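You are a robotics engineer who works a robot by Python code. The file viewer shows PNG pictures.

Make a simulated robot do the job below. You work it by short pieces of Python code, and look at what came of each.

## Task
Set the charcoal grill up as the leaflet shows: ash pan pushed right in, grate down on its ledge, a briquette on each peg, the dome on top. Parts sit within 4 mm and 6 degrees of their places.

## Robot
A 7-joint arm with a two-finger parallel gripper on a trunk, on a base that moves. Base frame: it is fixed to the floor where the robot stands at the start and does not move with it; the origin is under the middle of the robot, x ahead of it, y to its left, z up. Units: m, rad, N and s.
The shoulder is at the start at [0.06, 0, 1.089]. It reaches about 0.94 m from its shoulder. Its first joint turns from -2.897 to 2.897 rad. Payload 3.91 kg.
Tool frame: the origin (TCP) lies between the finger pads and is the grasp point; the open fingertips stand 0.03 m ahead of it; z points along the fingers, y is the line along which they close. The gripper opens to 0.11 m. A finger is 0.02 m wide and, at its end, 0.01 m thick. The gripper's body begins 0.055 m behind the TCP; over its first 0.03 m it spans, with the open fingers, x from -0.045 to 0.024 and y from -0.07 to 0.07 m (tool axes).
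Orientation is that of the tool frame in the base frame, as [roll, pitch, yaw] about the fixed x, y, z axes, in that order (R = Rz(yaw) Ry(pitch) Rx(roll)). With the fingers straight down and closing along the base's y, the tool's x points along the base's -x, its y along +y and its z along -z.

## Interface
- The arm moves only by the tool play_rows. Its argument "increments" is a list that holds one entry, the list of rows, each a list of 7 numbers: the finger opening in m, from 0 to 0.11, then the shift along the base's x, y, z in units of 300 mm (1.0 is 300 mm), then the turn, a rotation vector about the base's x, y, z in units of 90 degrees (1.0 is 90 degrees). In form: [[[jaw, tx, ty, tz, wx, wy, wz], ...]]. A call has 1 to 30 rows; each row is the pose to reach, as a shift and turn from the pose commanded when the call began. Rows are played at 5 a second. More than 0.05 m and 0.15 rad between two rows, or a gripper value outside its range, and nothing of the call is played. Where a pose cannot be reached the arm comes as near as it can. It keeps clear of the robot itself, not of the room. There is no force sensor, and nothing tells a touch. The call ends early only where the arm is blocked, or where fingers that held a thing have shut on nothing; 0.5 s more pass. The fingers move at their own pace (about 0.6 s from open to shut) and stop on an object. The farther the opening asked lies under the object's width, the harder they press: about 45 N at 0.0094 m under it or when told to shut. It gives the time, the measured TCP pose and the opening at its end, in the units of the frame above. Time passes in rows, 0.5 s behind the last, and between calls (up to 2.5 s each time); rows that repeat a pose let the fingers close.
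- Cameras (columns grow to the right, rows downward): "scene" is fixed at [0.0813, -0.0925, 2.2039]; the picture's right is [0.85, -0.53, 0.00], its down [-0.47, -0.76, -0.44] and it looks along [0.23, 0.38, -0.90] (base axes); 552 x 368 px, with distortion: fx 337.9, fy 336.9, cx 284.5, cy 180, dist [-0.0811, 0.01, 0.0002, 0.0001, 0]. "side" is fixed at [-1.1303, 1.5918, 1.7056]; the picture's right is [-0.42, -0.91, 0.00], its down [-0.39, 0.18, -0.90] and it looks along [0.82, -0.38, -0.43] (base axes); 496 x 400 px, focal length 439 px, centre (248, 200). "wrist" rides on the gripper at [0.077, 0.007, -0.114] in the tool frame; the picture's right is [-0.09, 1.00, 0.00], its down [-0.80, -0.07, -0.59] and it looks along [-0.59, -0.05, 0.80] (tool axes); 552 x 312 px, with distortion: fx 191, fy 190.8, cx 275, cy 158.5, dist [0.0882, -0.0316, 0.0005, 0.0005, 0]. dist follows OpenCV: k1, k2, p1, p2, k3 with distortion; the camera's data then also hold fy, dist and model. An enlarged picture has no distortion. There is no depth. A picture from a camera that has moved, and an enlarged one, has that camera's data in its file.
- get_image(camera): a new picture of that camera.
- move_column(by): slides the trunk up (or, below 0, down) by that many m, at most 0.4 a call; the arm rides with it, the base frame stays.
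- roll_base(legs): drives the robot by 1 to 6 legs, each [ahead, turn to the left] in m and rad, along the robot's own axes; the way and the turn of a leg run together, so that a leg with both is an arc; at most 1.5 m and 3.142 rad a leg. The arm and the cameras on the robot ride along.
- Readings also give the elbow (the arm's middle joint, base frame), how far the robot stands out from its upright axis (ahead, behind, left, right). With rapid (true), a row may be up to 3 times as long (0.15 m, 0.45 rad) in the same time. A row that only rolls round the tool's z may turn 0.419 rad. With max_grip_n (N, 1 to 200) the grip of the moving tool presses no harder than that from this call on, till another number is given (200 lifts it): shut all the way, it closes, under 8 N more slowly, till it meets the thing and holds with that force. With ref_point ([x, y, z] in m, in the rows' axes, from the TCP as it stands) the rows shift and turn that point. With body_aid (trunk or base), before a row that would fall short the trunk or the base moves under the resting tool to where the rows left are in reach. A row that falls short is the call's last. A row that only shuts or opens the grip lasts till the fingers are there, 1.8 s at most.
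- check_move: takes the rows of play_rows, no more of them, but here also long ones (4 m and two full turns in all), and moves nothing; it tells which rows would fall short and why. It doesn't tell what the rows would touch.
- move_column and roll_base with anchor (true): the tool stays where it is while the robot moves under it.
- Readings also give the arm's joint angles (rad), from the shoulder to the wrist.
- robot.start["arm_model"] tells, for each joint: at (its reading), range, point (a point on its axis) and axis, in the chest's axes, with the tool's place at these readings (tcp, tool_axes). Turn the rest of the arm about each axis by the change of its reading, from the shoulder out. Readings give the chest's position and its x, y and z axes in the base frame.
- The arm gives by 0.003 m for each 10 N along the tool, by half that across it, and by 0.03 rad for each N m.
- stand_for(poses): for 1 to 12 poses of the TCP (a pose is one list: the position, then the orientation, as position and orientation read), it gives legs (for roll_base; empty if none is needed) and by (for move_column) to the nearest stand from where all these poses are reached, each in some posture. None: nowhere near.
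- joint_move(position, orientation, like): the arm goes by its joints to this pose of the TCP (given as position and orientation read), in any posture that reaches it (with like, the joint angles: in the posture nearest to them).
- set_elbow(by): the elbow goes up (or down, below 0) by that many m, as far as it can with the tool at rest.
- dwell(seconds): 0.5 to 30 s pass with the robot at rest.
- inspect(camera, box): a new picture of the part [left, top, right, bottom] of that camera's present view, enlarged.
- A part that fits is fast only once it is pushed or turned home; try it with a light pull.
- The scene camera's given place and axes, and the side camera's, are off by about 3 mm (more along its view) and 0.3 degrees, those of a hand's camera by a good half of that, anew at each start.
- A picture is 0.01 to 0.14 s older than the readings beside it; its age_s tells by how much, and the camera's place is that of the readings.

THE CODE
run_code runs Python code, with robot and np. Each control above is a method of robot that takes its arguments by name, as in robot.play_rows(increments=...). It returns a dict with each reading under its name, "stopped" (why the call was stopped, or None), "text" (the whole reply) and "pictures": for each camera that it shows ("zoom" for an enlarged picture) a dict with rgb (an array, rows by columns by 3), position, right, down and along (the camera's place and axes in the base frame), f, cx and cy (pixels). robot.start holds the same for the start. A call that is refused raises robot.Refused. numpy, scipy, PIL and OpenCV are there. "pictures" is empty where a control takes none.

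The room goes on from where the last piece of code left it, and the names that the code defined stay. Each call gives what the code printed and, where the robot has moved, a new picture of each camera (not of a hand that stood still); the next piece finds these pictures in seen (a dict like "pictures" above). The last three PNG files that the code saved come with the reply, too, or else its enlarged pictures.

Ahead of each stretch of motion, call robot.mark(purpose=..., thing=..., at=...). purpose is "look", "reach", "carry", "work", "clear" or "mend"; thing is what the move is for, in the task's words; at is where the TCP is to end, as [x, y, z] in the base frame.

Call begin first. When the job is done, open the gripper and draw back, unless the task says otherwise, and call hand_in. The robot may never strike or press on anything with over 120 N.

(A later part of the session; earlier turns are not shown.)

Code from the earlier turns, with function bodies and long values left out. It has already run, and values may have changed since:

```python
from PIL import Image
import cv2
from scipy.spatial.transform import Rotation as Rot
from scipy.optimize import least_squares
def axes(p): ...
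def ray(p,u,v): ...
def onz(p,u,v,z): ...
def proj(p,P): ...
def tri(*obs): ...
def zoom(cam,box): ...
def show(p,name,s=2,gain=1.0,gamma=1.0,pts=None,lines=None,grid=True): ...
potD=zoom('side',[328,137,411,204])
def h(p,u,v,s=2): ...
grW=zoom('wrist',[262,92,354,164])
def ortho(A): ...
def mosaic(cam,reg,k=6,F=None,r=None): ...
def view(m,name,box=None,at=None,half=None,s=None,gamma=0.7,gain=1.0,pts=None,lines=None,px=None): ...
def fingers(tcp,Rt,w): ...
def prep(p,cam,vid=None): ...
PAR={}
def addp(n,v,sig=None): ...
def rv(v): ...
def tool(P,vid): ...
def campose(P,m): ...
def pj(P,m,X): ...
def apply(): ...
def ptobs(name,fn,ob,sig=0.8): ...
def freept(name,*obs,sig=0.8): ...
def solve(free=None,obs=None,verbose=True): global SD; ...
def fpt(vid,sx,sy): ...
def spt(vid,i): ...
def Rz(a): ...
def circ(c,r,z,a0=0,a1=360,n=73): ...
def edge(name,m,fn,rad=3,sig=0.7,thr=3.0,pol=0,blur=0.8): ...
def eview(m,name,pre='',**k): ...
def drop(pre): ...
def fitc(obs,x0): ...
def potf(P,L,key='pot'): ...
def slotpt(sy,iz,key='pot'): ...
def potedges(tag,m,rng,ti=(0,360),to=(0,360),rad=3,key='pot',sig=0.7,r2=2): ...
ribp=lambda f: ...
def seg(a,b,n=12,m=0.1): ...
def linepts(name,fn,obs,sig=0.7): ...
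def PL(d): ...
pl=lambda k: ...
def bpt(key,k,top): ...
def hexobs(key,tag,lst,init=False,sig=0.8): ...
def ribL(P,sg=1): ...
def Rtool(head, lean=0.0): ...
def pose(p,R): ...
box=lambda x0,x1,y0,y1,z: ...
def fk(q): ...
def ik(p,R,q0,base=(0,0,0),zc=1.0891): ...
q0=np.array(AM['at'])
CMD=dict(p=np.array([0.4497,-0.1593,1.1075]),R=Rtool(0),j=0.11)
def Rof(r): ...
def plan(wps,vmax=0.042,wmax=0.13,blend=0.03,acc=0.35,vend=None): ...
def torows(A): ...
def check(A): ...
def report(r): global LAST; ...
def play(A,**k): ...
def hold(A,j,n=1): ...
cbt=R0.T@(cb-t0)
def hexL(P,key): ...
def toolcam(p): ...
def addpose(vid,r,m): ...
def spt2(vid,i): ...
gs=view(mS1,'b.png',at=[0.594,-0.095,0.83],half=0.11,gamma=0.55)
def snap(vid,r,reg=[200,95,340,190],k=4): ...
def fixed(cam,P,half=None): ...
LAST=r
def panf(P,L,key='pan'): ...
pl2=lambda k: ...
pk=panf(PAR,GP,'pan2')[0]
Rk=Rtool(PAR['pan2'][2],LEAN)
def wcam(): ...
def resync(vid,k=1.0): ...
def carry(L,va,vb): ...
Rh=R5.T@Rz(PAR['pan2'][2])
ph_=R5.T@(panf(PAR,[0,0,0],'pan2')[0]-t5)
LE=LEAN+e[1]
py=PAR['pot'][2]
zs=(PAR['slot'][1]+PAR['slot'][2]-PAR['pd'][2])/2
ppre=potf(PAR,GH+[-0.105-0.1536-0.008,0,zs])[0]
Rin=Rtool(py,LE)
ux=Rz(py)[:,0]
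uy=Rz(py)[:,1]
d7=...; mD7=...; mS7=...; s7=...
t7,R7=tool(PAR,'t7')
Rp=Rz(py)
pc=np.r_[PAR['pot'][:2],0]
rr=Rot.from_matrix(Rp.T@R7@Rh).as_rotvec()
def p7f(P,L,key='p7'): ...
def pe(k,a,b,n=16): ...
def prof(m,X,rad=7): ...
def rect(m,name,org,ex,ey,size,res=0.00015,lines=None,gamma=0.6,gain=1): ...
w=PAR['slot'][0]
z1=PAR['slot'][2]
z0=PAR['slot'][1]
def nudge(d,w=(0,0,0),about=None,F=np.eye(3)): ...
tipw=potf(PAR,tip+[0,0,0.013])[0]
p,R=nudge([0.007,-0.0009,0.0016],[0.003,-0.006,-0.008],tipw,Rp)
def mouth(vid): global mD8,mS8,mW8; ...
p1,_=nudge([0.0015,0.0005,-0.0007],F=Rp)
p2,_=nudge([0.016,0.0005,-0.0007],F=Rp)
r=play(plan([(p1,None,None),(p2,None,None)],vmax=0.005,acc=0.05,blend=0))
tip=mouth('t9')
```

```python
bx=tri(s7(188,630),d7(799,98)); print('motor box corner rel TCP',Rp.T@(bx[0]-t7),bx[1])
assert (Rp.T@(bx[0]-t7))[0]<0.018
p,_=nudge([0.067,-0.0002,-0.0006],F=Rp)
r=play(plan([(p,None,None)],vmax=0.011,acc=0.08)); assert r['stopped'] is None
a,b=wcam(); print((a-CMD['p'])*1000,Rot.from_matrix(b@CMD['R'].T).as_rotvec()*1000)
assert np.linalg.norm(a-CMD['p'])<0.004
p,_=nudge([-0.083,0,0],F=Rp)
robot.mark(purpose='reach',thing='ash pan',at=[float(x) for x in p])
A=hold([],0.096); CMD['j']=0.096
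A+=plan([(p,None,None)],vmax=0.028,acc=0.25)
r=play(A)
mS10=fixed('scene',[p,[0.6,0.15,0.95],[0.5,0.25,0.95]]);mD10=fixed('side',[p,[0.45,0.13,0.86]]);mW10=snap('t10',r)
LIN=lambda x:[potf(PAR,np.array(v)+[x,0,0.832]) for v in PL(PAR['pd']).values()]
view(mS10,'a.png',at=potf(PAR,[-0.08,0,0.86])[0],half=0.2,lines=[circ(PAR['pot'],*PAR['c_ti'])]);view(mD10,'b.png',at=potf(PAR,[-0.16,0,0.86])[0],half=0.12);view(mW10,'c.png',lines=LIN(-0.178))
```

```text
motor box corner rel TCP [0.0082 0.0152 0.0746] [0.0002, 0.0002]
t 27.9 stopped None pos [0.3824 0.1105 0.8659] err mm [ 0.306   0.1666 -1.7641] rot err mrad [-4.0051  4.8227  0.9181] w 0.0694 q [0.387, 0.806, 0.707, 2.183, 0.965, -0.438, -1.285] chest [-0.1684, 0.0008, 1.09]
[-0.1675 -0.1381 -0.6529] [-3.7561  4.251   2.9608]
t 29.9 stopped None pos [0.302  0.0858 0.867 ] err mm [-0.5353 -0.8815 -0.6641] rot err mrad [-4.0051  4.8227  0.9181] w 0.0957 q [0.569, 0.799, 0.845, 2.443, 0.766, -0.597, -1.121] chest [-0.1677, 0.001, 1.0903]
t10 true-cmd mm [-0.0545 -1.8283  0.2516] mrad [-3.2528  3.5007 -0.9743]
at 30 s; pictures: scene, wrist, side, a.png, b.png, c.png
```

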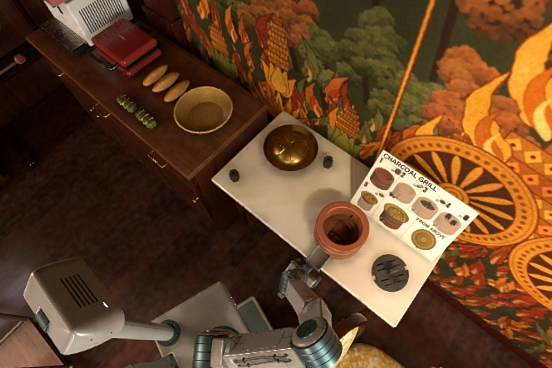

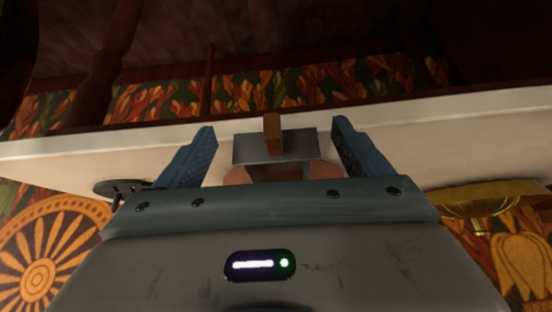

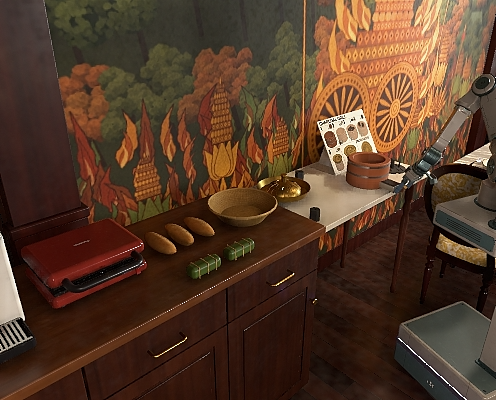

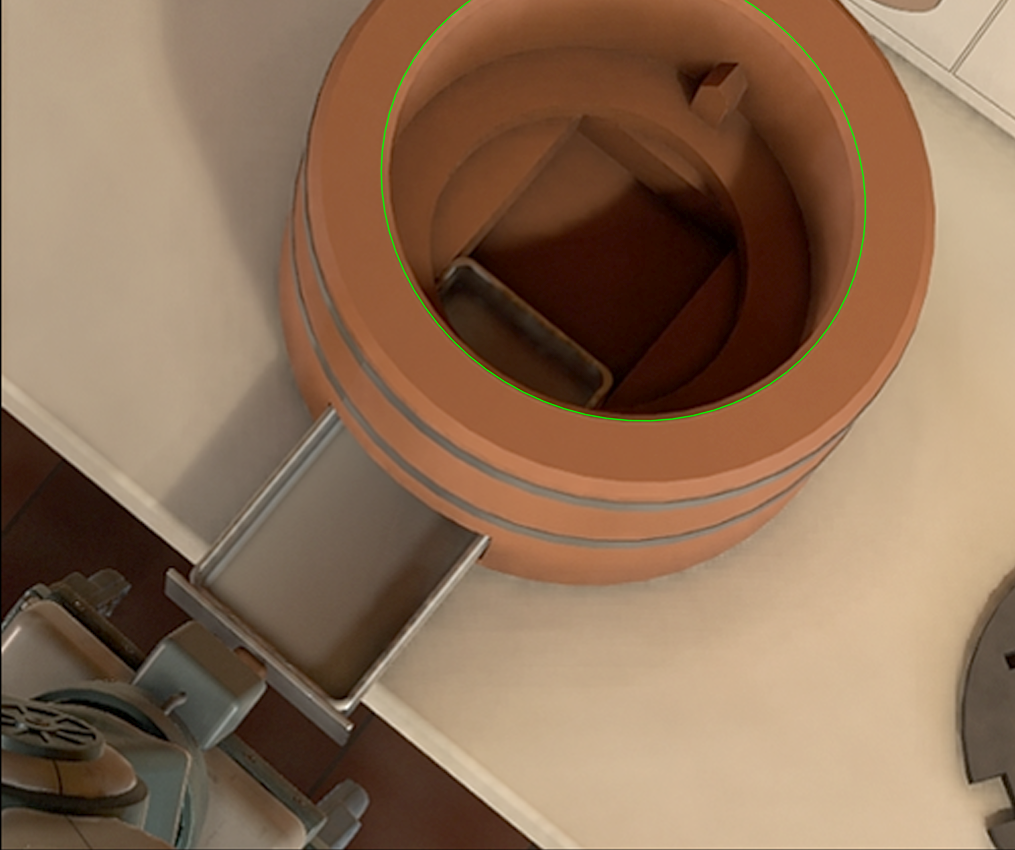

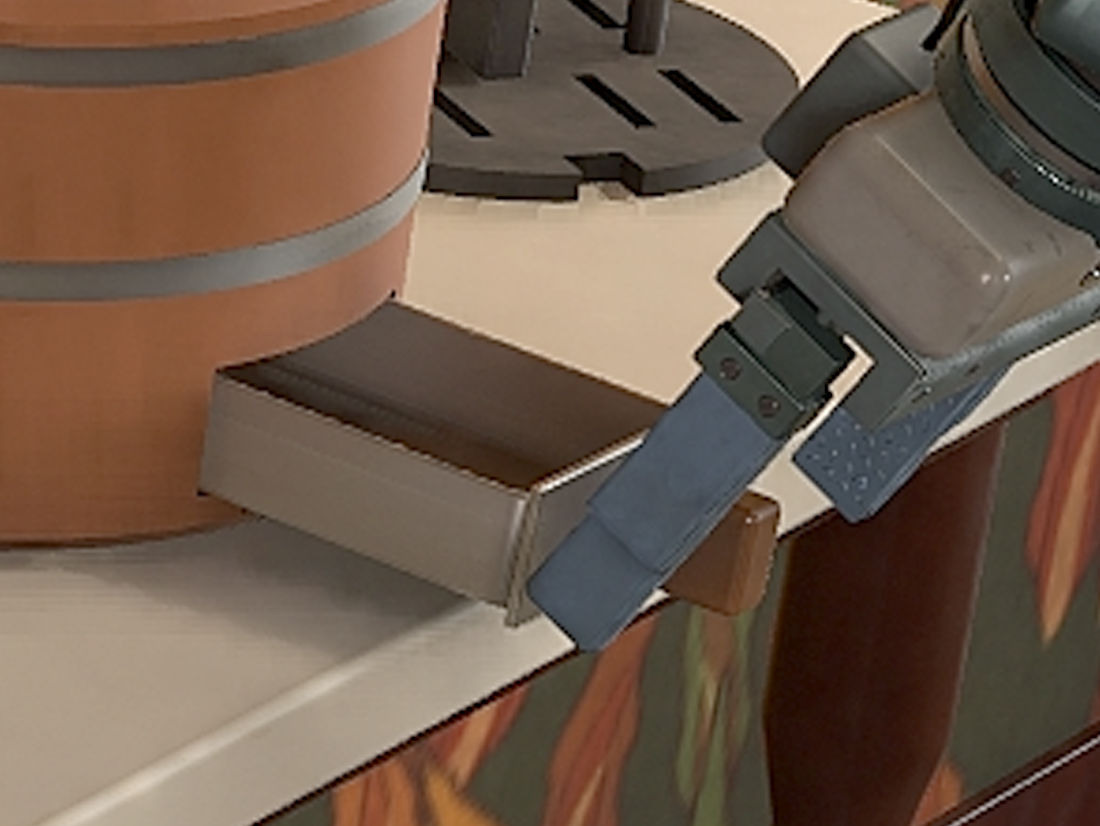

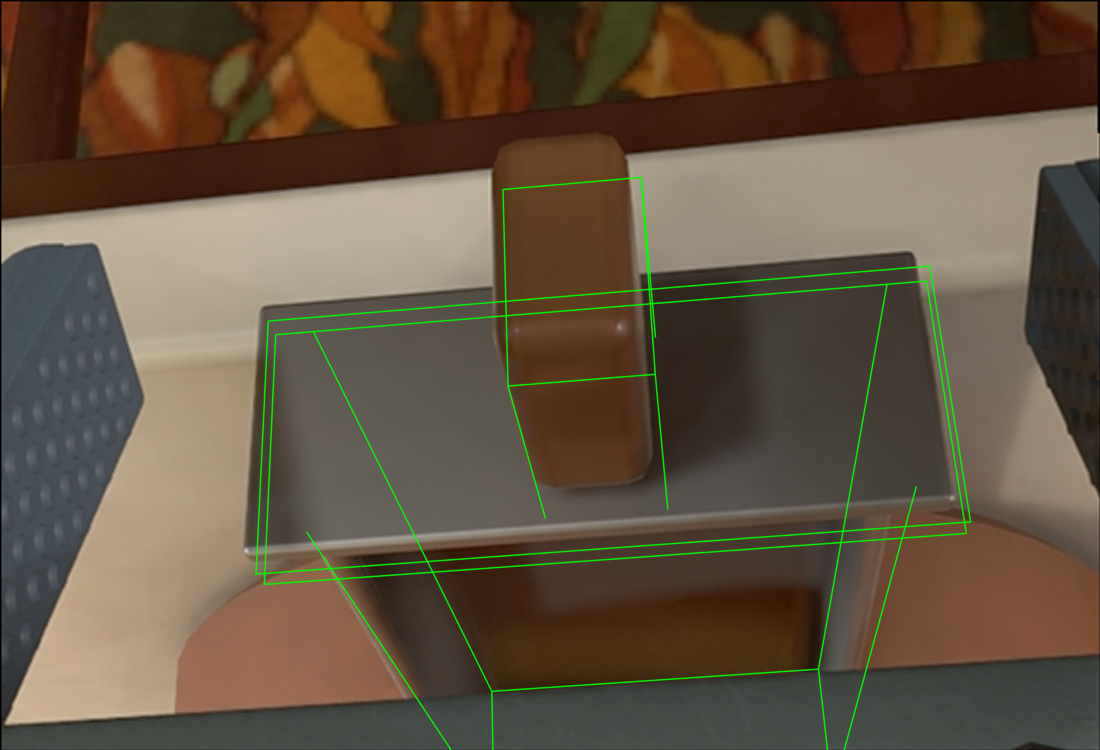

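```python
t,R=tool(PAR,'t10'); x=(Rp.T@(t-pc)); print(x)
dx=-0.1318-x[0]+0.0015
p,_=nudge([dx,0.0005,0],F=Rp)
robot.mark(purpose='work',thing='ash pan',at=[float(v) for v in p])
p0=CMD['p'].copy(); d=(p-p0)/dx
ss=[0.001,0.003,0.006,0.011,0.019,0.029,0.040,0.051,0.061,0.069,0.075,dx-0.005,dx-0.002,dx]; js=[0.065,0.04]+[0.03]*12
r=play([(p0+s*d,CMD['R'],j) for s,j in zip(ss,js)])
mS11=fixed('scene',[p,[0.6,0.15,0.95],[0.5,0.25,0.95]]);mD11=fixed('side',[p,[0.45,0.13,0.86]]);mW11=snap('t11',r)
print(Rp.T@(tool(PAR,'t11')[0]-pc))
view(mS11,'a.png',at=potf(PAR,[-0.03,0,0.86])[0],half=0.16,lines=[circ(PAR['pot'],*PAR['c_ti'])]+LIN(-0.1052)[:3],gamma=0.5);view(mD11,'b.png',at=potf(PAR,[-0.11,0,0.86])[0],half=0.08,lines=LIN(-0.1052)[6:14]);view(mW11,'c.png',lines=LIN(-0.1052)[6:14])
```

```text
[-0.2137 -0.0016  0.8679]
t 33.0 stopped None pos [0.3799 0.1106 0.8673] err mm [-2.4523 -0.3318 -0.3641] rot err mrad [-3.1662  8.1862  1.9093] w 0.0302 q [0.393, 0.806, 0.716, 2.187, 0.977, -0.442, -1.295] chest [-0.1681, 0.0009, 1.0902]
t11 true-cmd mm [-1.781  -0.6628 -0.5039] mrad [-2.5727  9.1171  1.3141]
[-0.1316  0.0006  0.8672]
at 33 s; pictures: scene, wrist, side, a.png, b.png, c.png
```

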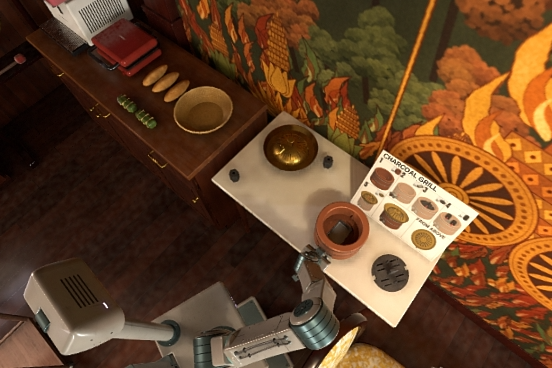

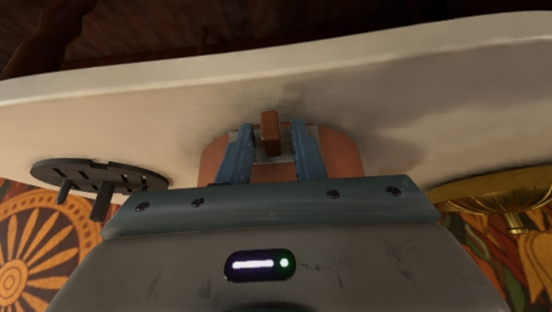

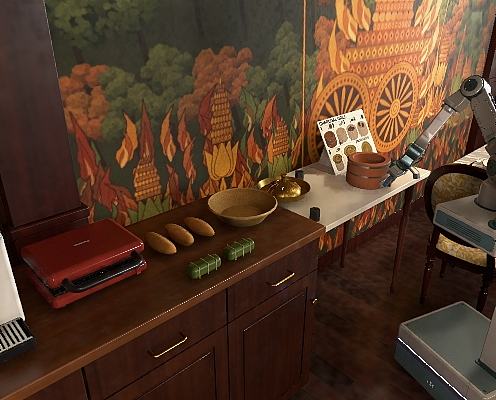

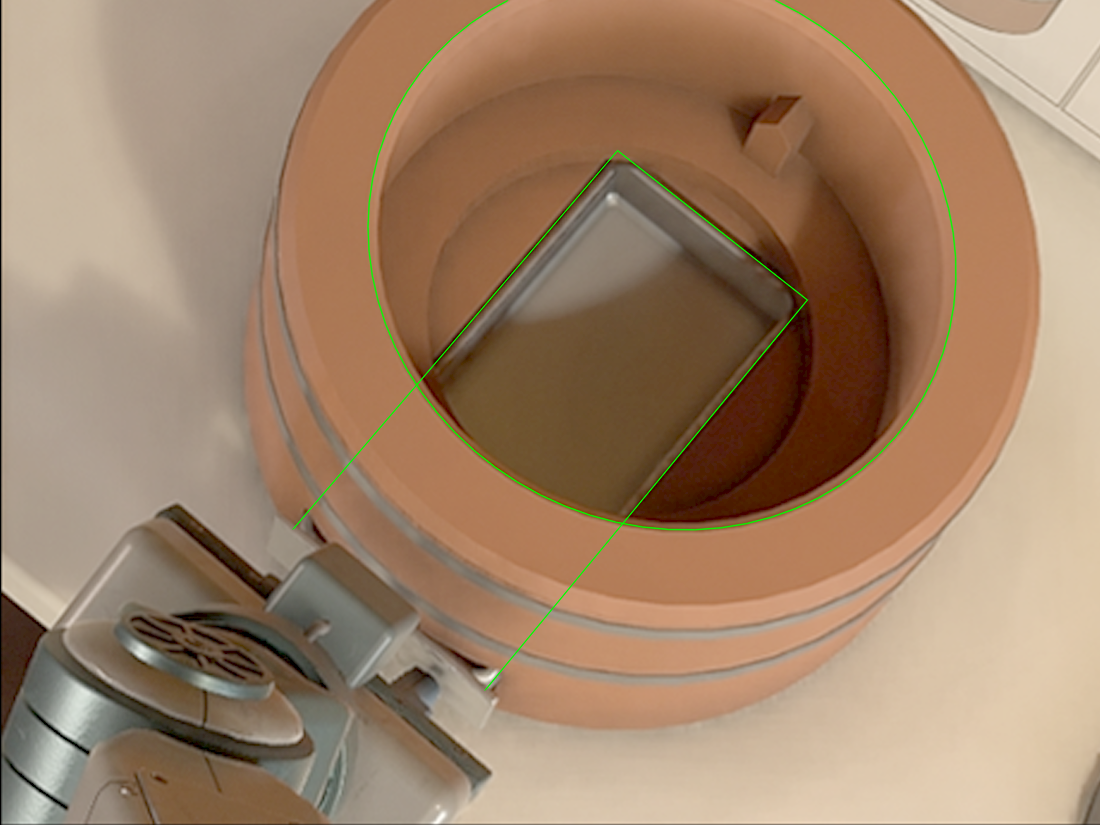

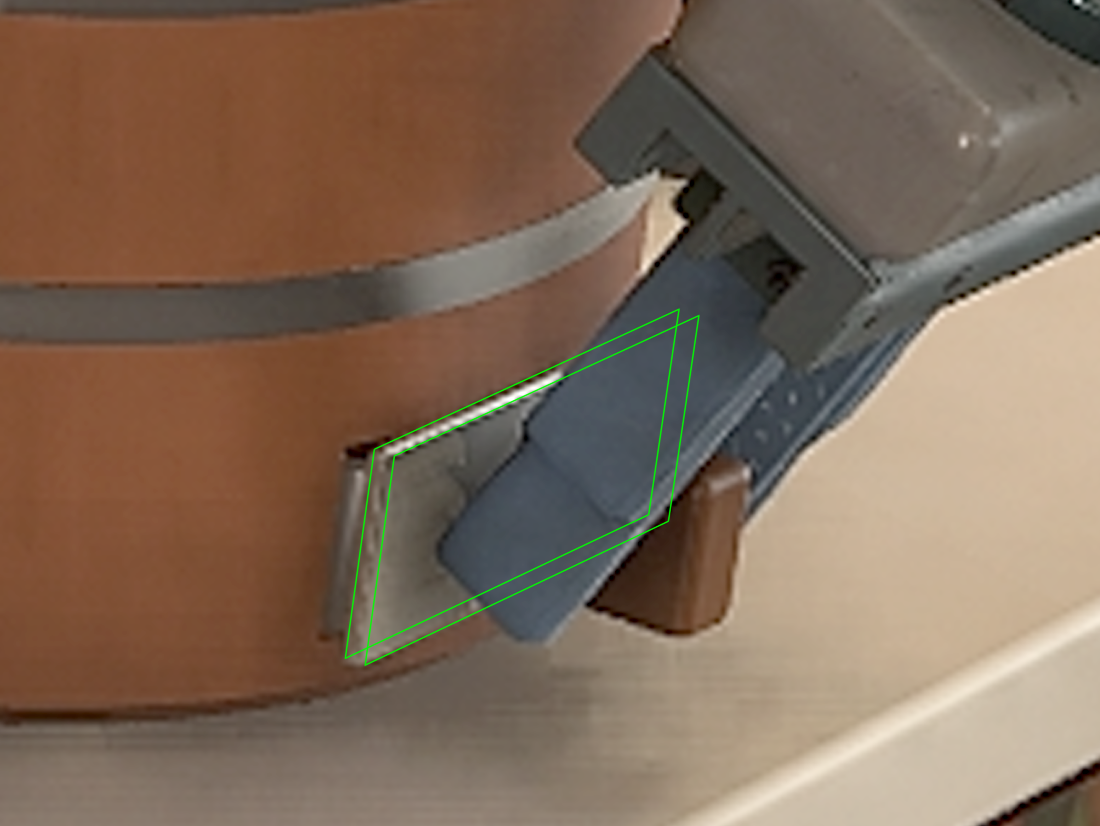

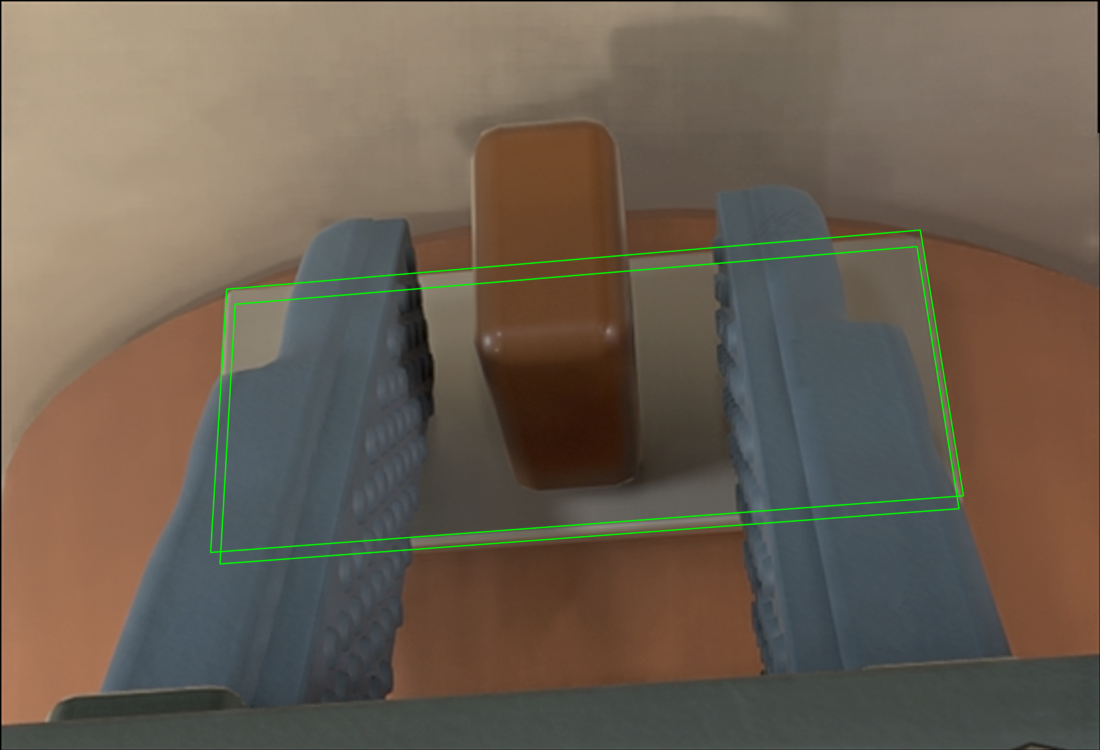

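```python
addp('G',[0.594,-0.095,np.radians(-17)]); addp('gd',[0.076,0.008,0.0075,0.065,0.015,0.006,0.063,0.044,0.042]) # R,t,notch hw,notch r,tab hl,tab hw,tab top,peg y,peg top
addp('gsl',[0.015,0.049,0.0195,0.0245,0.041,0.046])
def gf(P,L,key='G'): return np.atleast_2d(L)@Rz(P[key][2]).T+[P[key][0],P[key][1],P['zt'][0]]
def gfeat(P):
    R,t,nh,nr,tl,tw,th,pyy,pz=P['gd']; s=P['gsl']; F=[]
    for a in(1,-1):
        for b in(1,-1):
            F+=[[a*x,b*y,t] for x in s[:2] for y in s[2:]]+[[a*nr,b*nh,t],[a*np.sqrt(R*R-nh*nh),b*nh,t]]
    return np.array(F)
def gobs(tag,os_,fr,sig=0.7,z=None):
    for i,o in enumerate(os_):
        k=np.linalg.norm(pj(PAR,o[0],fr(PAR,gfeat(PAR)))-o[1:],axis=1).argmin()
        ptobs(f'{tag}{i}',lambda P,k=k:fr(P,gfeat(P)[k]),o,sig)
nS=[gs(*q) for q in[(881,287),(830,308),(861,379),(917,367),(173,490),(229,473),(263,547),(205,569)]]
X=np.array([onz(*o,0.828) for o in nS]); d=X[:4].mean(0)-X[4:].mean(0); PAR['G'][:]=[*X.mean(0)[:2],np.arctan2(d[1],d[0])]; print(PAR['G'])
sS=[gs(*q) for q in[(231,267),(242,294),(393,222),(405,246),(689,141),(698,165),(538,210),(274,373),(284,400),(446,354),(569,292),(579,317),(733,246),(743,270),(353,581),(363,608),(517,535),(528,561),(653,497),(663,523),(818,450),(828,476),(395,692),(406,720),(562,645),(573,671),(864,559),(873,585),(708,633)]]
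print((np.array([onz(*o,0.828) for o in sS[:12]])-[*PAR['G'][:2],0])@Rz(PAR['G'][2]))
sW=[h(grW,*q) for q in[(779,209),(759,206),(727,334),(708,331),(697,192),(676,189),(647,319),(628,316),(643,531),(626,528),(427,138),(448,141),(389,269),(409,272),(513,155),(534,158),(472,285),(491,288),(332,474),(349,477),(408,488),(426,491),(492,581),(499,547),(438,571),(448,540)]]
gobs('GS',nS[:4]+sS,gf);gobs('GW',sW,gf,1.0)
for n in('g1','g2','g3','g4','g5','g6','g7','peg'): drop(n+'/');PAR.pop(n)
pegp=lambda s:(lambda P:gf(P,[0,s*P['gd'][7],P['gd'][8]]))
ptobs('Gp1',pegp(-1),h(potD,857,294));ptobs('Gp2',pegp(-1),gs(686,606));ptobs('Gp3',pegp(1),gs(510,177),1.5);ptobs('Gp4',pegp(-1),h(grW,393,383),1.5);ptobs('Gp5',pegp(1),h(grW,725,444),1.5)
tabp=lambda a,b:(lambda P:gf(P,[a*P['gd'][4],b*P['gd'][5],P['gd'][6]]))
for i,(a,b,o) in enumerate([(-1,1,gs(546,364)),(-1,-1,gs(568,419)),(1,-1,gs(713,377)),(1,1,gs(692,323)),(-1,-1,h(grW,572,398)),(-1,1,h(grW,615,404)),(1,-1,h(grW,534,508)),(1,1,h(grW,576,515)),(-1,1,h(potD,776,270)),(-1,-1,h(potD,800,267)),(1,1,h(potD,750,248)),(1,-1,h(potD,773,246))]): ptobs(f'Gt{i}',tabp(a,b),o,1.2)
solve()
for n in('scene','side','wrist','t0','zt','pot','c_led','rib','G','gd','gsl'): print(n,PAR[n],SD[n])
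def gL(P):
    R,t,nh,nr,tl,tw,th,pyy,pz=P['gd']; s=P['gsl']; a=np.degrees(np.arcsin(nh/R))
    L=[np.vstack([circ([0,0],R,t,a,180-a,30),[[-nr,nh,t],[-nr,-nh,t]],circ([0,0],R,t,180+a,360-a,30),[[nr,-nh,t],[nr,nh,t],[R,nh,t]]])]
    L+=[box(-tl,tl,-tw,tw,th),box(-tl,tl,-tw,tw,t)]+[np.array([[0,b*pyy,t],[0,b*pyy,pz]]) for b in(1,-1)]
    L+=[box(a*s[0],a*s[1],b*s[k],b*s[k+1],t) for a in(1,-1) for b in(1,-1) for k in(2,4)]
    return L
mW11g=prep(mosaic('wrist',[20,145,175,228],4),'wrist','t11');apply()
g11=view(mW11g,'a.png',lines=[gf(PAR,l) for l in gL(PAR)],gamma=0.5)
ch=prep(zoom('side',[380,150,496,330]),'side');ch2=prep(zoom('scene',[170,260,400,368]),'scene');apply()
vc1=view(ch,'b.png',gamma=0.5);vc2=view(ch2,'c.png',gamma=0.5)
```

```text
[ 0.5922 -0.0964 -0.2973]
[[-0.0493  0.0459  0.828 ]
 [-0.0491  0.0403  0.828 ]
 [-0.0141  0.0459  0.828 ]
 [-0.0136  0.0408  0.828 ]
 [ 0.0506  0.0457  0.828 ]
 [ 0.0504  0.0407  0.828 ]
 [ 0.0153  0.0406  0.828 ]
 [-0.0488  0.0239  0.828 ]
 [-0.0489  0.0185  0.828 ]
 [-0.0139  0.0186  0.828 ]
 [ 0.0149  0.0237  0.828 ]
 [ 0.0148  0.0185  0.828 ]]
rms 0.43 {'panShTL': 2.3, 'panWhEL': 1.4, 'B1w3c': 1.8, 'pan2DbotE': 2.6, 'pan2WbotL': 1.6, 'pan2WtopL': 2.2, 'GS1': 1.5}
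scene [ 0.0012 -0.0018 -0.0047  0.0039  0.0035  0.001 ] [0.0016 0.0015 0.0015 0.001  0.0011 0.0009]
side [-0.0004  0.0002 -0.0012 -0.0002  0.      0.0009] [0.0021 0.0018 0.0029 0.0009 0.001  0.0008]
wrist [ 0.0015 -0.0012  0.0004  0.0014  0.0008  0.0003] [0.0001 0.0003 0.0004 0.0012 0.001  0.001 ]
t0 [ 0.0002 -0.0001  0.      0.0006  0.0007  0.0006] [0.0006 0.0006 0.0005 0.0011 0.0012 0.0011]
zt [0.82] [0.0006]
pot [0.5069 0.1473 0.2889] [0.0005 0.0005 0.002 ]
c_led [0.0778 0.058  0.8744] [0.0003 0.01   0.0009]
rib [0.0666 0.0062 0.8985 0.9085] [0.0003 0.0002 0.0008 0.0008]
G [ 0.5932 -0.0964 -0.2976] [0.0007 0.0006 0.0015]
gd [0.0762 0.0074 0.0079 0.0642 0.0154 0.0054 0.0608 0.0428 0.0407] [0.0003 0.0008 0.0002 0.0003 0.0003 0.0002 0.0007 0.0003 0.0008]
gsl [0.0144 0.0499 0.0184 0.0236 0.0404 0.0456] [0.0001 0.0001 0.0001 0.0001 0.0001 0.0002]
at 33 s; pictures: a.png, b.png, c.png
```

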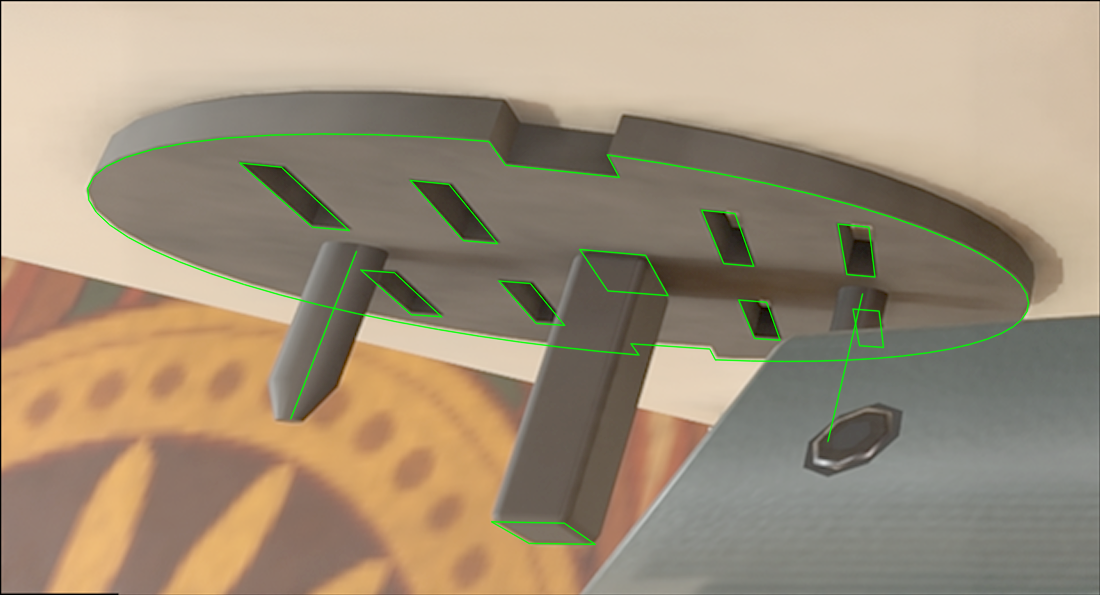

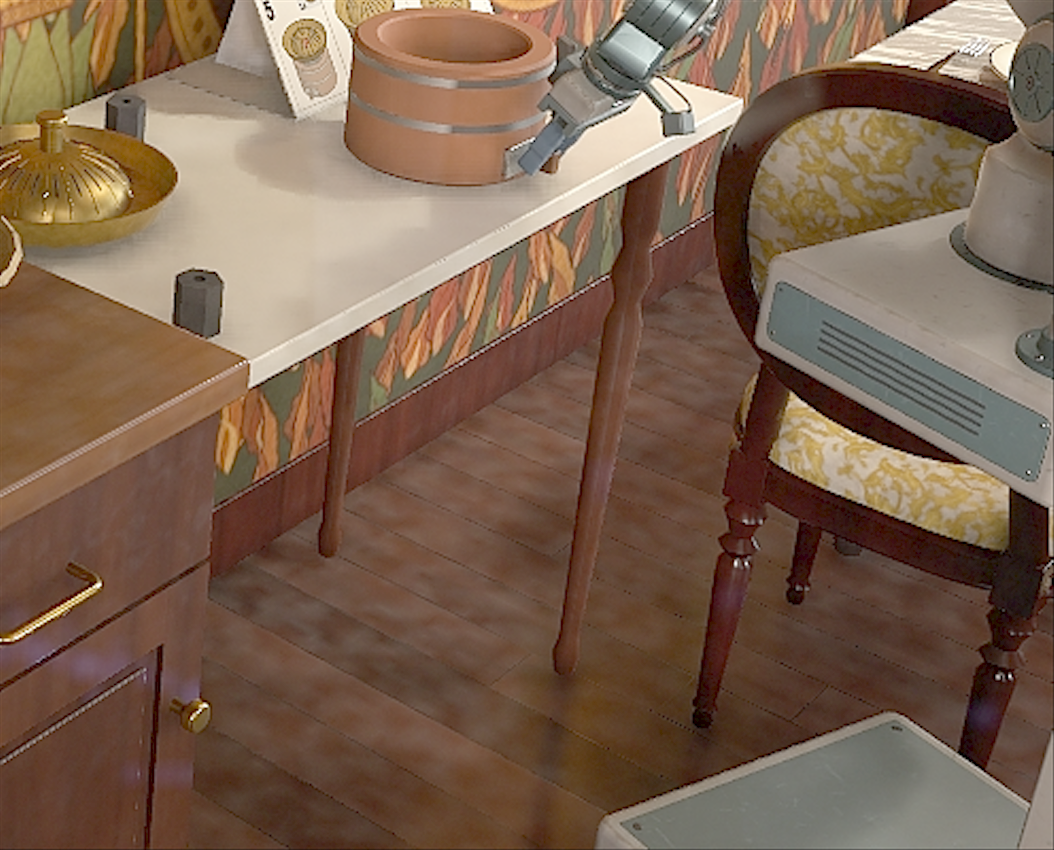

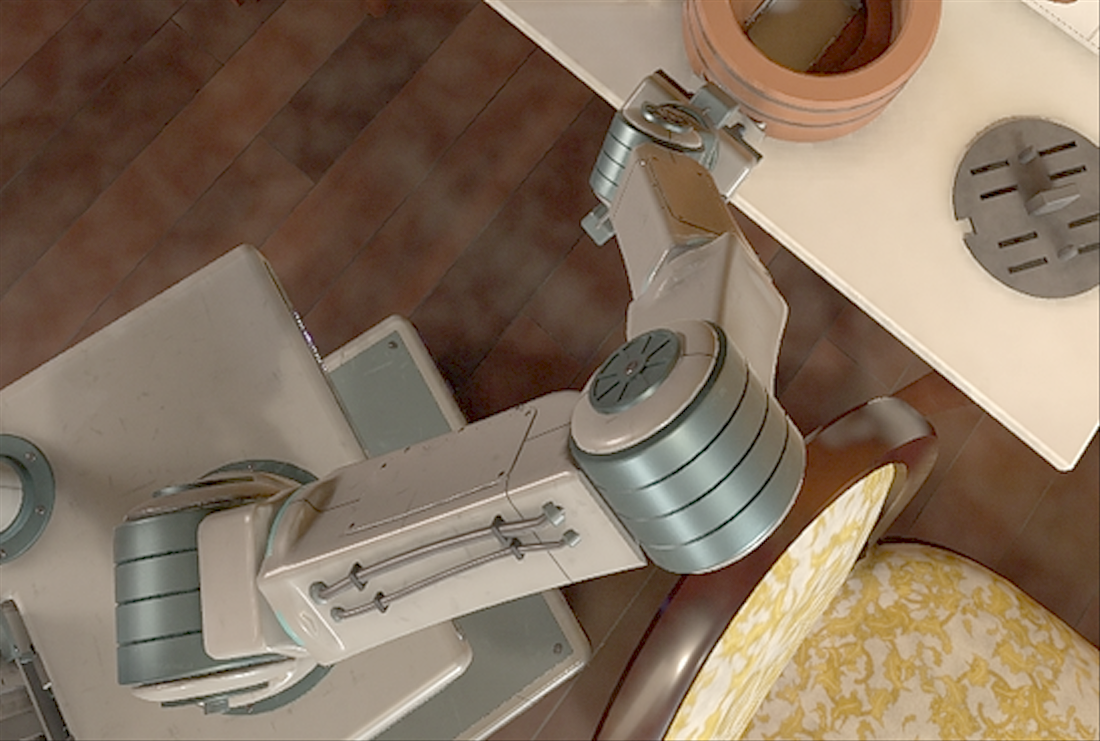

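```python
print('chair leg',onz(*vc1(702,722),0),'other',onz(*vc1(1004,660),0.33),onz(*vc1(739,545),0.33),'base FR',tri(vc1(889,713),vc2(588,655)))
GG=np.array([0,0,0.055]); gk=gf(PAR,GG)[0]; Rg=Rtool(PAR['G'][2]); gpre=gk+[0,0,0.06]
pw=CMD['p']-0.04*ux+[0,0,0.10]; Rw=Rtool(py,np.radians(22))
def iknear(p,R,q,base,zc=1.09):
    B=Rz(base[2]);pc_=B.T@(np.array(p)-[base[0],base[1],zc]);Rc=B.T@R
    def res(x):
        a,b,_=fk(x);return np.r_[a-pc_,0.3*Rot.from_matrix(b@Rc.T).as_rotvec(),1e-3*(x-q)]
    return least_squares(res,q).x
BASE=(-0.168,0.001,0.0)
qw=iknear(pw,Rw,np.array(r['joint angles']),BASE); qg,e=ik(gpre,Rg,q0,BASE,1.09); print(qw,qg,e)
gpts=np.array([[0,0,0.03],[0,.03,.03],[0,-.03,.03],[-.045,0,-.055],[-.024,.07,-.055],[.024,.07,-.055],cbt])
for s in np.linspace(0,1,11):
    a,b,_=fk(qw+s*(qg-qw)); a=a+[BASE[0],BASE[1],1.09]; X=gpts@b.T+a
    dr=np.maximum(np.linalg.norm(X[:,:2]-PAR['pot'][:2],axis=1)-0.106,0);dz=np.maximum(X[:,2]-0.95,0)
    print(a,round(np.hypot(dr,dz).min(),3),b[:,2])
```

```text
chair leg [ 0.3622 -0.2727  0.    ] other [ 0.0131 -0.2861  0.33  ] [ 0.3005 -0.1958  0.33  ] base FR (array([ 0.072 , -0.2075,  0.2427]), [0.0014, 0.0014])
[ 0.7552  0.7152  1.1957  2.2241  1.7544 -0.6302 -2.0382] [ 0.1376  1.1546 -0.0007  0.7218  0.0008  1.2653  0.1594] 2.40225252013357e-07
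[0.344  0.0995 0.9677] 0.053 [ 0.3591  0.1067 -0.9272]
[0.4243 0.1052 0.9777] 0.0 [ 0.5018  0.2245 -0.8353]
[0.4917 0.102  0.9872] 0.006 [ 0.6008  0.3202 -0.7325]
[0.5442 0.0934 0.9927] 0.01 [ 0.6492  0.4037 -0.6446]
[0.5816 0.0817 0.9913] 0.02 [ 0.6468  0.478  -0.5942]
[0.6048 0.0669 0.982 ] 0.03 [ 0.5984  0.5355 -0.5959]
[0.6158 0.0475 0.9658] 0.031 [ 0.5116  0.559  -0.6526]
[0.6173 0.0213 0.9465] 0.041 [ 0.3963  0.5269 -0.7519]
[ 0.6122 -0.013   0.9302] 0.06 [ 0.2642  0.4224 -0.8671]
[ 0.6033 -0.0539  0.9242] 0.071 [ 0.128   0.2417 -0.9619]
[ 0.5932 -0.0964  0.935 ] 0.092 [ 0. -0. -1.]
at 33 s; pictures: none, as the robot has not moved
```

```python
def jac(q):
    a,b,_=fk(q);J=np.zeros((6,7))
    for i in range(7):
        d=q.copy();d[i]+=1e-5;a2,b2,_=fk(d);J[:,i]=np.r_[a2-a,cv2.Rodrigues(b2@b.T)[0][:,0] if False else Rot.from_matrix(b2@b.T).as_rotvec()]/1e-5
    return a,b,J
def sim(A,q,base,p0,R0_,zc=1.09,lam=0.02,sub=4):
    q=np.array(q,float);B=Rz(base[2]);out=[]
    for p,R,j in A:
        w_=Rot.from_matrix(R@R0_.T).as_rotvec()
        for s in np.r_[np.arange(1,sub+1)/sub,1]:
            pp=B.T@(p0+s*(p-p0)-[base[0],base[1],zc]);RR=B.T@rv(s*w_)@R0_
            a,b,J=jac(q);e=np.r_[pp-a,Rot.from_matrix(RR@b.T).as_rotvec()]
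            q=q+J.T@np.linalg.solve(J@J.T+lam**2*np.eye(6),e)
        p0,R0_=p,R;out.append(q.copy())
    return np.array(out)
save=dict(CMD)
CMD.update(p=pk+[0,0,0.03],R=Rk)
Aold=plan([([0.27,0.27,0.905],Rtool(np.radians(72),LE),None),(ppre-0.02*ux+[0,0,0.002],Rin,None),(ppre,Rin,None,0.01)],vmax=0.036,wmax=0.12,acc=0.22,blend=0.035)
print(sim(Aold,[-0.393,1.157,0.431,1.031,0.131,1.089,-1.815],BASE,CMD['p'],CMD['R'])[-1],'real [0.571,0.792,0.841,2.461,0.754,-0.599,-1.117]')
CMD.update(save)
qc=np.array(r['joint angles'])
for mid,Rm in [([0.46,-0.04,0.96],Rtool(0,np.radians(20))),([0.46,-0.04,0.96],rv([0.25,0,0])@Rtool(0,np.radians(20)))]:
    A=plan([(CMD['p']-0.025*ux+[0,0,0.05],None,None),([0.37,0.03,0.945],Rot.from_matrix([CMD['R'],Rm]).mean().as_matrix(),None),(mid,Rm,None),(gpre,Rg,0.036)],blend=0.04)
    print(sim(A,qc,BASE,CMD['p'],CMD['R']).round(2))
```

```text
[ 0.5704  0.7851  0.8326  2.4639  0.7334 -0.5896 -1.093 ] real [0.571,0.792,0.841,2.461,0.754,-0.599,-1.117]
[[ 0.41  0.79  0.73  2.2   0.97 -0.44 -1.29]
 [ 0.42  0.73  0.73  2.23  1.01 -0.41 -1.3 ]
 [ 0.43  0.62  0.71  2.27  1.11 -0.33 -1.35]
 [ 0.37  0.51  0.55  2.25  1.41 -0.19 -1.59]
 [ 0.48  0.52  0.61  2.19  1.91 -0.24 -2.1 ]
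 [ 0.6   0.6   0.72  2.07  2.06 -0.37 -2.29]
 [ 0.65  0.67  0.77  1.94  2.15 -0.49 -2.41]
 [ 0.65  0.76  0.8   1.77  2.22 -0.63 -2.49]
 [ 0.61  0.88  0.8   1.55  2.3  -0.81 -2.56]
 [ 0.54  1.    0.79  1.29  2.36 -1.01 -2.62]
 [ 0.46  1.12  0.77  1.02  2.4  -1.18 -2.67]
 [ 0.4   1.21  0.76  0.81  2.41 -1.31 -2.71]
 [ 0.37  1.24  0.76  0.72  2.42 -1.36 -2.74]]
[[ 0.41  0.79  0.73  2.2   0.97 -0.44 -1.29]
 [ 0.42  0.73  0.73  2.23  1.01 -0.41 -1.3 ]
 [ 0.44  0.61  0.72  2.27  1.11 -0.31 -1.35]
 [ 0.38  0.51  0.51  2.24  1.37 -0.08 -1.55]
 [ 0.03  0.45 -0.01  2.17  1.1   0.23 -1.19]
 [-0.02  0.51 -0.15  2.04  0.98  0.38 -1.02]
 [-0.03  0.57 -0.23  1.9   0.9   0.51 -0.9 ]
 [-0.07  0.67 -0.33  1.73  0.8   0.64 -0.71]
 [-0.13  0.79 -0.43  1.52  0.7   0.79 -0.5 ]
 [-0.14  0.93 -0.51  1.27  0.63  0.97 -0.31]
 [-0.11  1.07 -0.55  1.01  0.58  1.14 -0.16]
 [-0.07  1.17 -0.57  0.81  0.56  1.27 -0.07]
 [-0.05  1.21 -0.58  0.72  0.56  1.32 -0.04]]
at 33 s; pictures: none, as the robot has not moved
```

```python
def handpts(j):
    P=[[sx*.01,sy*(j/2+t),z] for sx in(1,-1) for sy in(1,-1) for t,z in((0,.03),(.01,.03),(.014,.008),(.016,-.03),(.018,-.055))]
    P+=[[sx*.024,y,z] for sx in(1,-1) for y in(-.06,-.03,0,.03,.06) for z in(-.055,-.1)]+[[-.047,y,z] for y in(-.016,.016) for z in(-.065,-.1)]
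    P+=[cbt+0.015*np.array([a,b,c]) for a in(1,-1) for b in(1,-1) for c in(1,-1)]
    return np.array(P)
def potclear(A):
    o=[]
    for p,R,j in A:
        X=handpts(j)@R.T+p; o.append(np.hypot(np.maximum(np.linalg.norm(X[:,:2]-PAR['pot'][:2],axis=1)-0.106,0),np.maximum(X[:,2]-0.95,0)).min())
    return np.round(o,3)
C={}
for r1,r2 in[(0.2,0.3),(0.3,0.25),(0.3,0.35),(0.35,0.3)]:
    A=plan([(CMD['p']-0.025*ux+[0,0,0.04],None,None),([0.365,0.035,0.935],rv([r1,0,0])@Rtool(0.15,np.radians(25)),None),([0.46,-0.05,0.95],rv([r2,0,0])@Rtool(-0.05,np.radians(12)),None),(gpre,Rg,0.036)],blend=0.035,vmax=0.036,wmax=0.1,acc=0.25)
    Q=sim(A,qc,BASE,CMD['p'],CMD['R']);C[r1,r2]=A
    print(r1,r2,len(A),Q[-1].round(2),np.abs(np.diff(Q,axis=0)).max(0).round(2),potclear(A))
```

```text
0.2 0.3 15 [-0.03  1.19 -0.51  0.72  0.49  1.31 -0.01] [0.32 0.12 0.46 0.21 0.18 0.29 0.23] [0.004 0.011 0.023 0.03  0.037 0.038 0.038 0.047 0.061 0.07  0.08  0.083
 0.09  0.097 0.099]
0.3 0.25 15 [ 0.    1.18 -0.41  0.72  0.4   1.29  0.02] [0.24 0.12 0.33 0.23 0.21 0.24 0.29] [0.004 0.012 0.024 0.029 0.034 0.038 0.036 0.043 0.057 0.069 0.078 0.081
 0.089 0.096 0.099]
0.3 0.35 16 [ 0.01  1.18 -0.38  0.72  0.37  1.29  0.03] [0.23 0.11 0.33 0.2  0.15 0.24 0.22] [0.004 0.011 0.023 0.029 0.033 0.038 0.036 0.039 0.049 0.063 0.071 0.082
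 0.085 0.091 0.097 0.099]
0.35 0.3 16 [ 0.02  1.17 -0.36  0.72  0.34  1.29  0.04] [0.2  0.11 0.3  0.21 0.18 0.24 0.25] [0.004 0.011 0.023 0.028 0.032 0.036 0.036 0.037 0.046 0.061 0.07  0.08
 0.083 0.09  0.097 0.099]
at 33 s; pictures: none, as the robot has not moved
```

```python
A=C[0.35,0.3]; c=check(A); assert 'every row' in c['text']
robot.mark(purpose='reach',thing='grate',at=[float(v) for v in gk])
r=play(A)
mW12=snap('t12',r,[170,10,400,185])
w12=view(mW12,'a.png',lines=[gf(PAR,l) for l in gL(PAR)],gamma=0.55)
mS12=fixed('scene',[[0.36,0.1,0.85],[0.6,0.15,0.95],[0.5,0.25,0.95]]);mD12=fixed('side',[[0.42,0.13,0.86]])
rect(mS12,'b.png',potf(PAR,[-0.04,0,0.862])[0],ux,-uy,(0.22,0.14),res=0.0002,gamma=0.5);view(mD12,'c.png',at=potf(PAR,[-0.09,0,0.86])[0],half=0.09)
```

```text
16 rows: every row is in reach
t 36.5 stopped None pos [ 0.5918 -0.0968  0.9337] err mm [-1.4421 -0.4341 -1.2684] rot err mrad [-1.3059  4.5844 -0.0327] w 0.0366 q [0.019, 1.173, -0.349, 0.723, 0.332, 1.29, 0.04] chest [-0.1674, 0.0009, 1.0902]
t12 true-cmd mm [ 0.0228 -1.1011 -0.1586] mrad [0.9742 5.0862 0.4816]
at 37 s; pictures: scene, wrist, side, a.png, b.png, c.png
```

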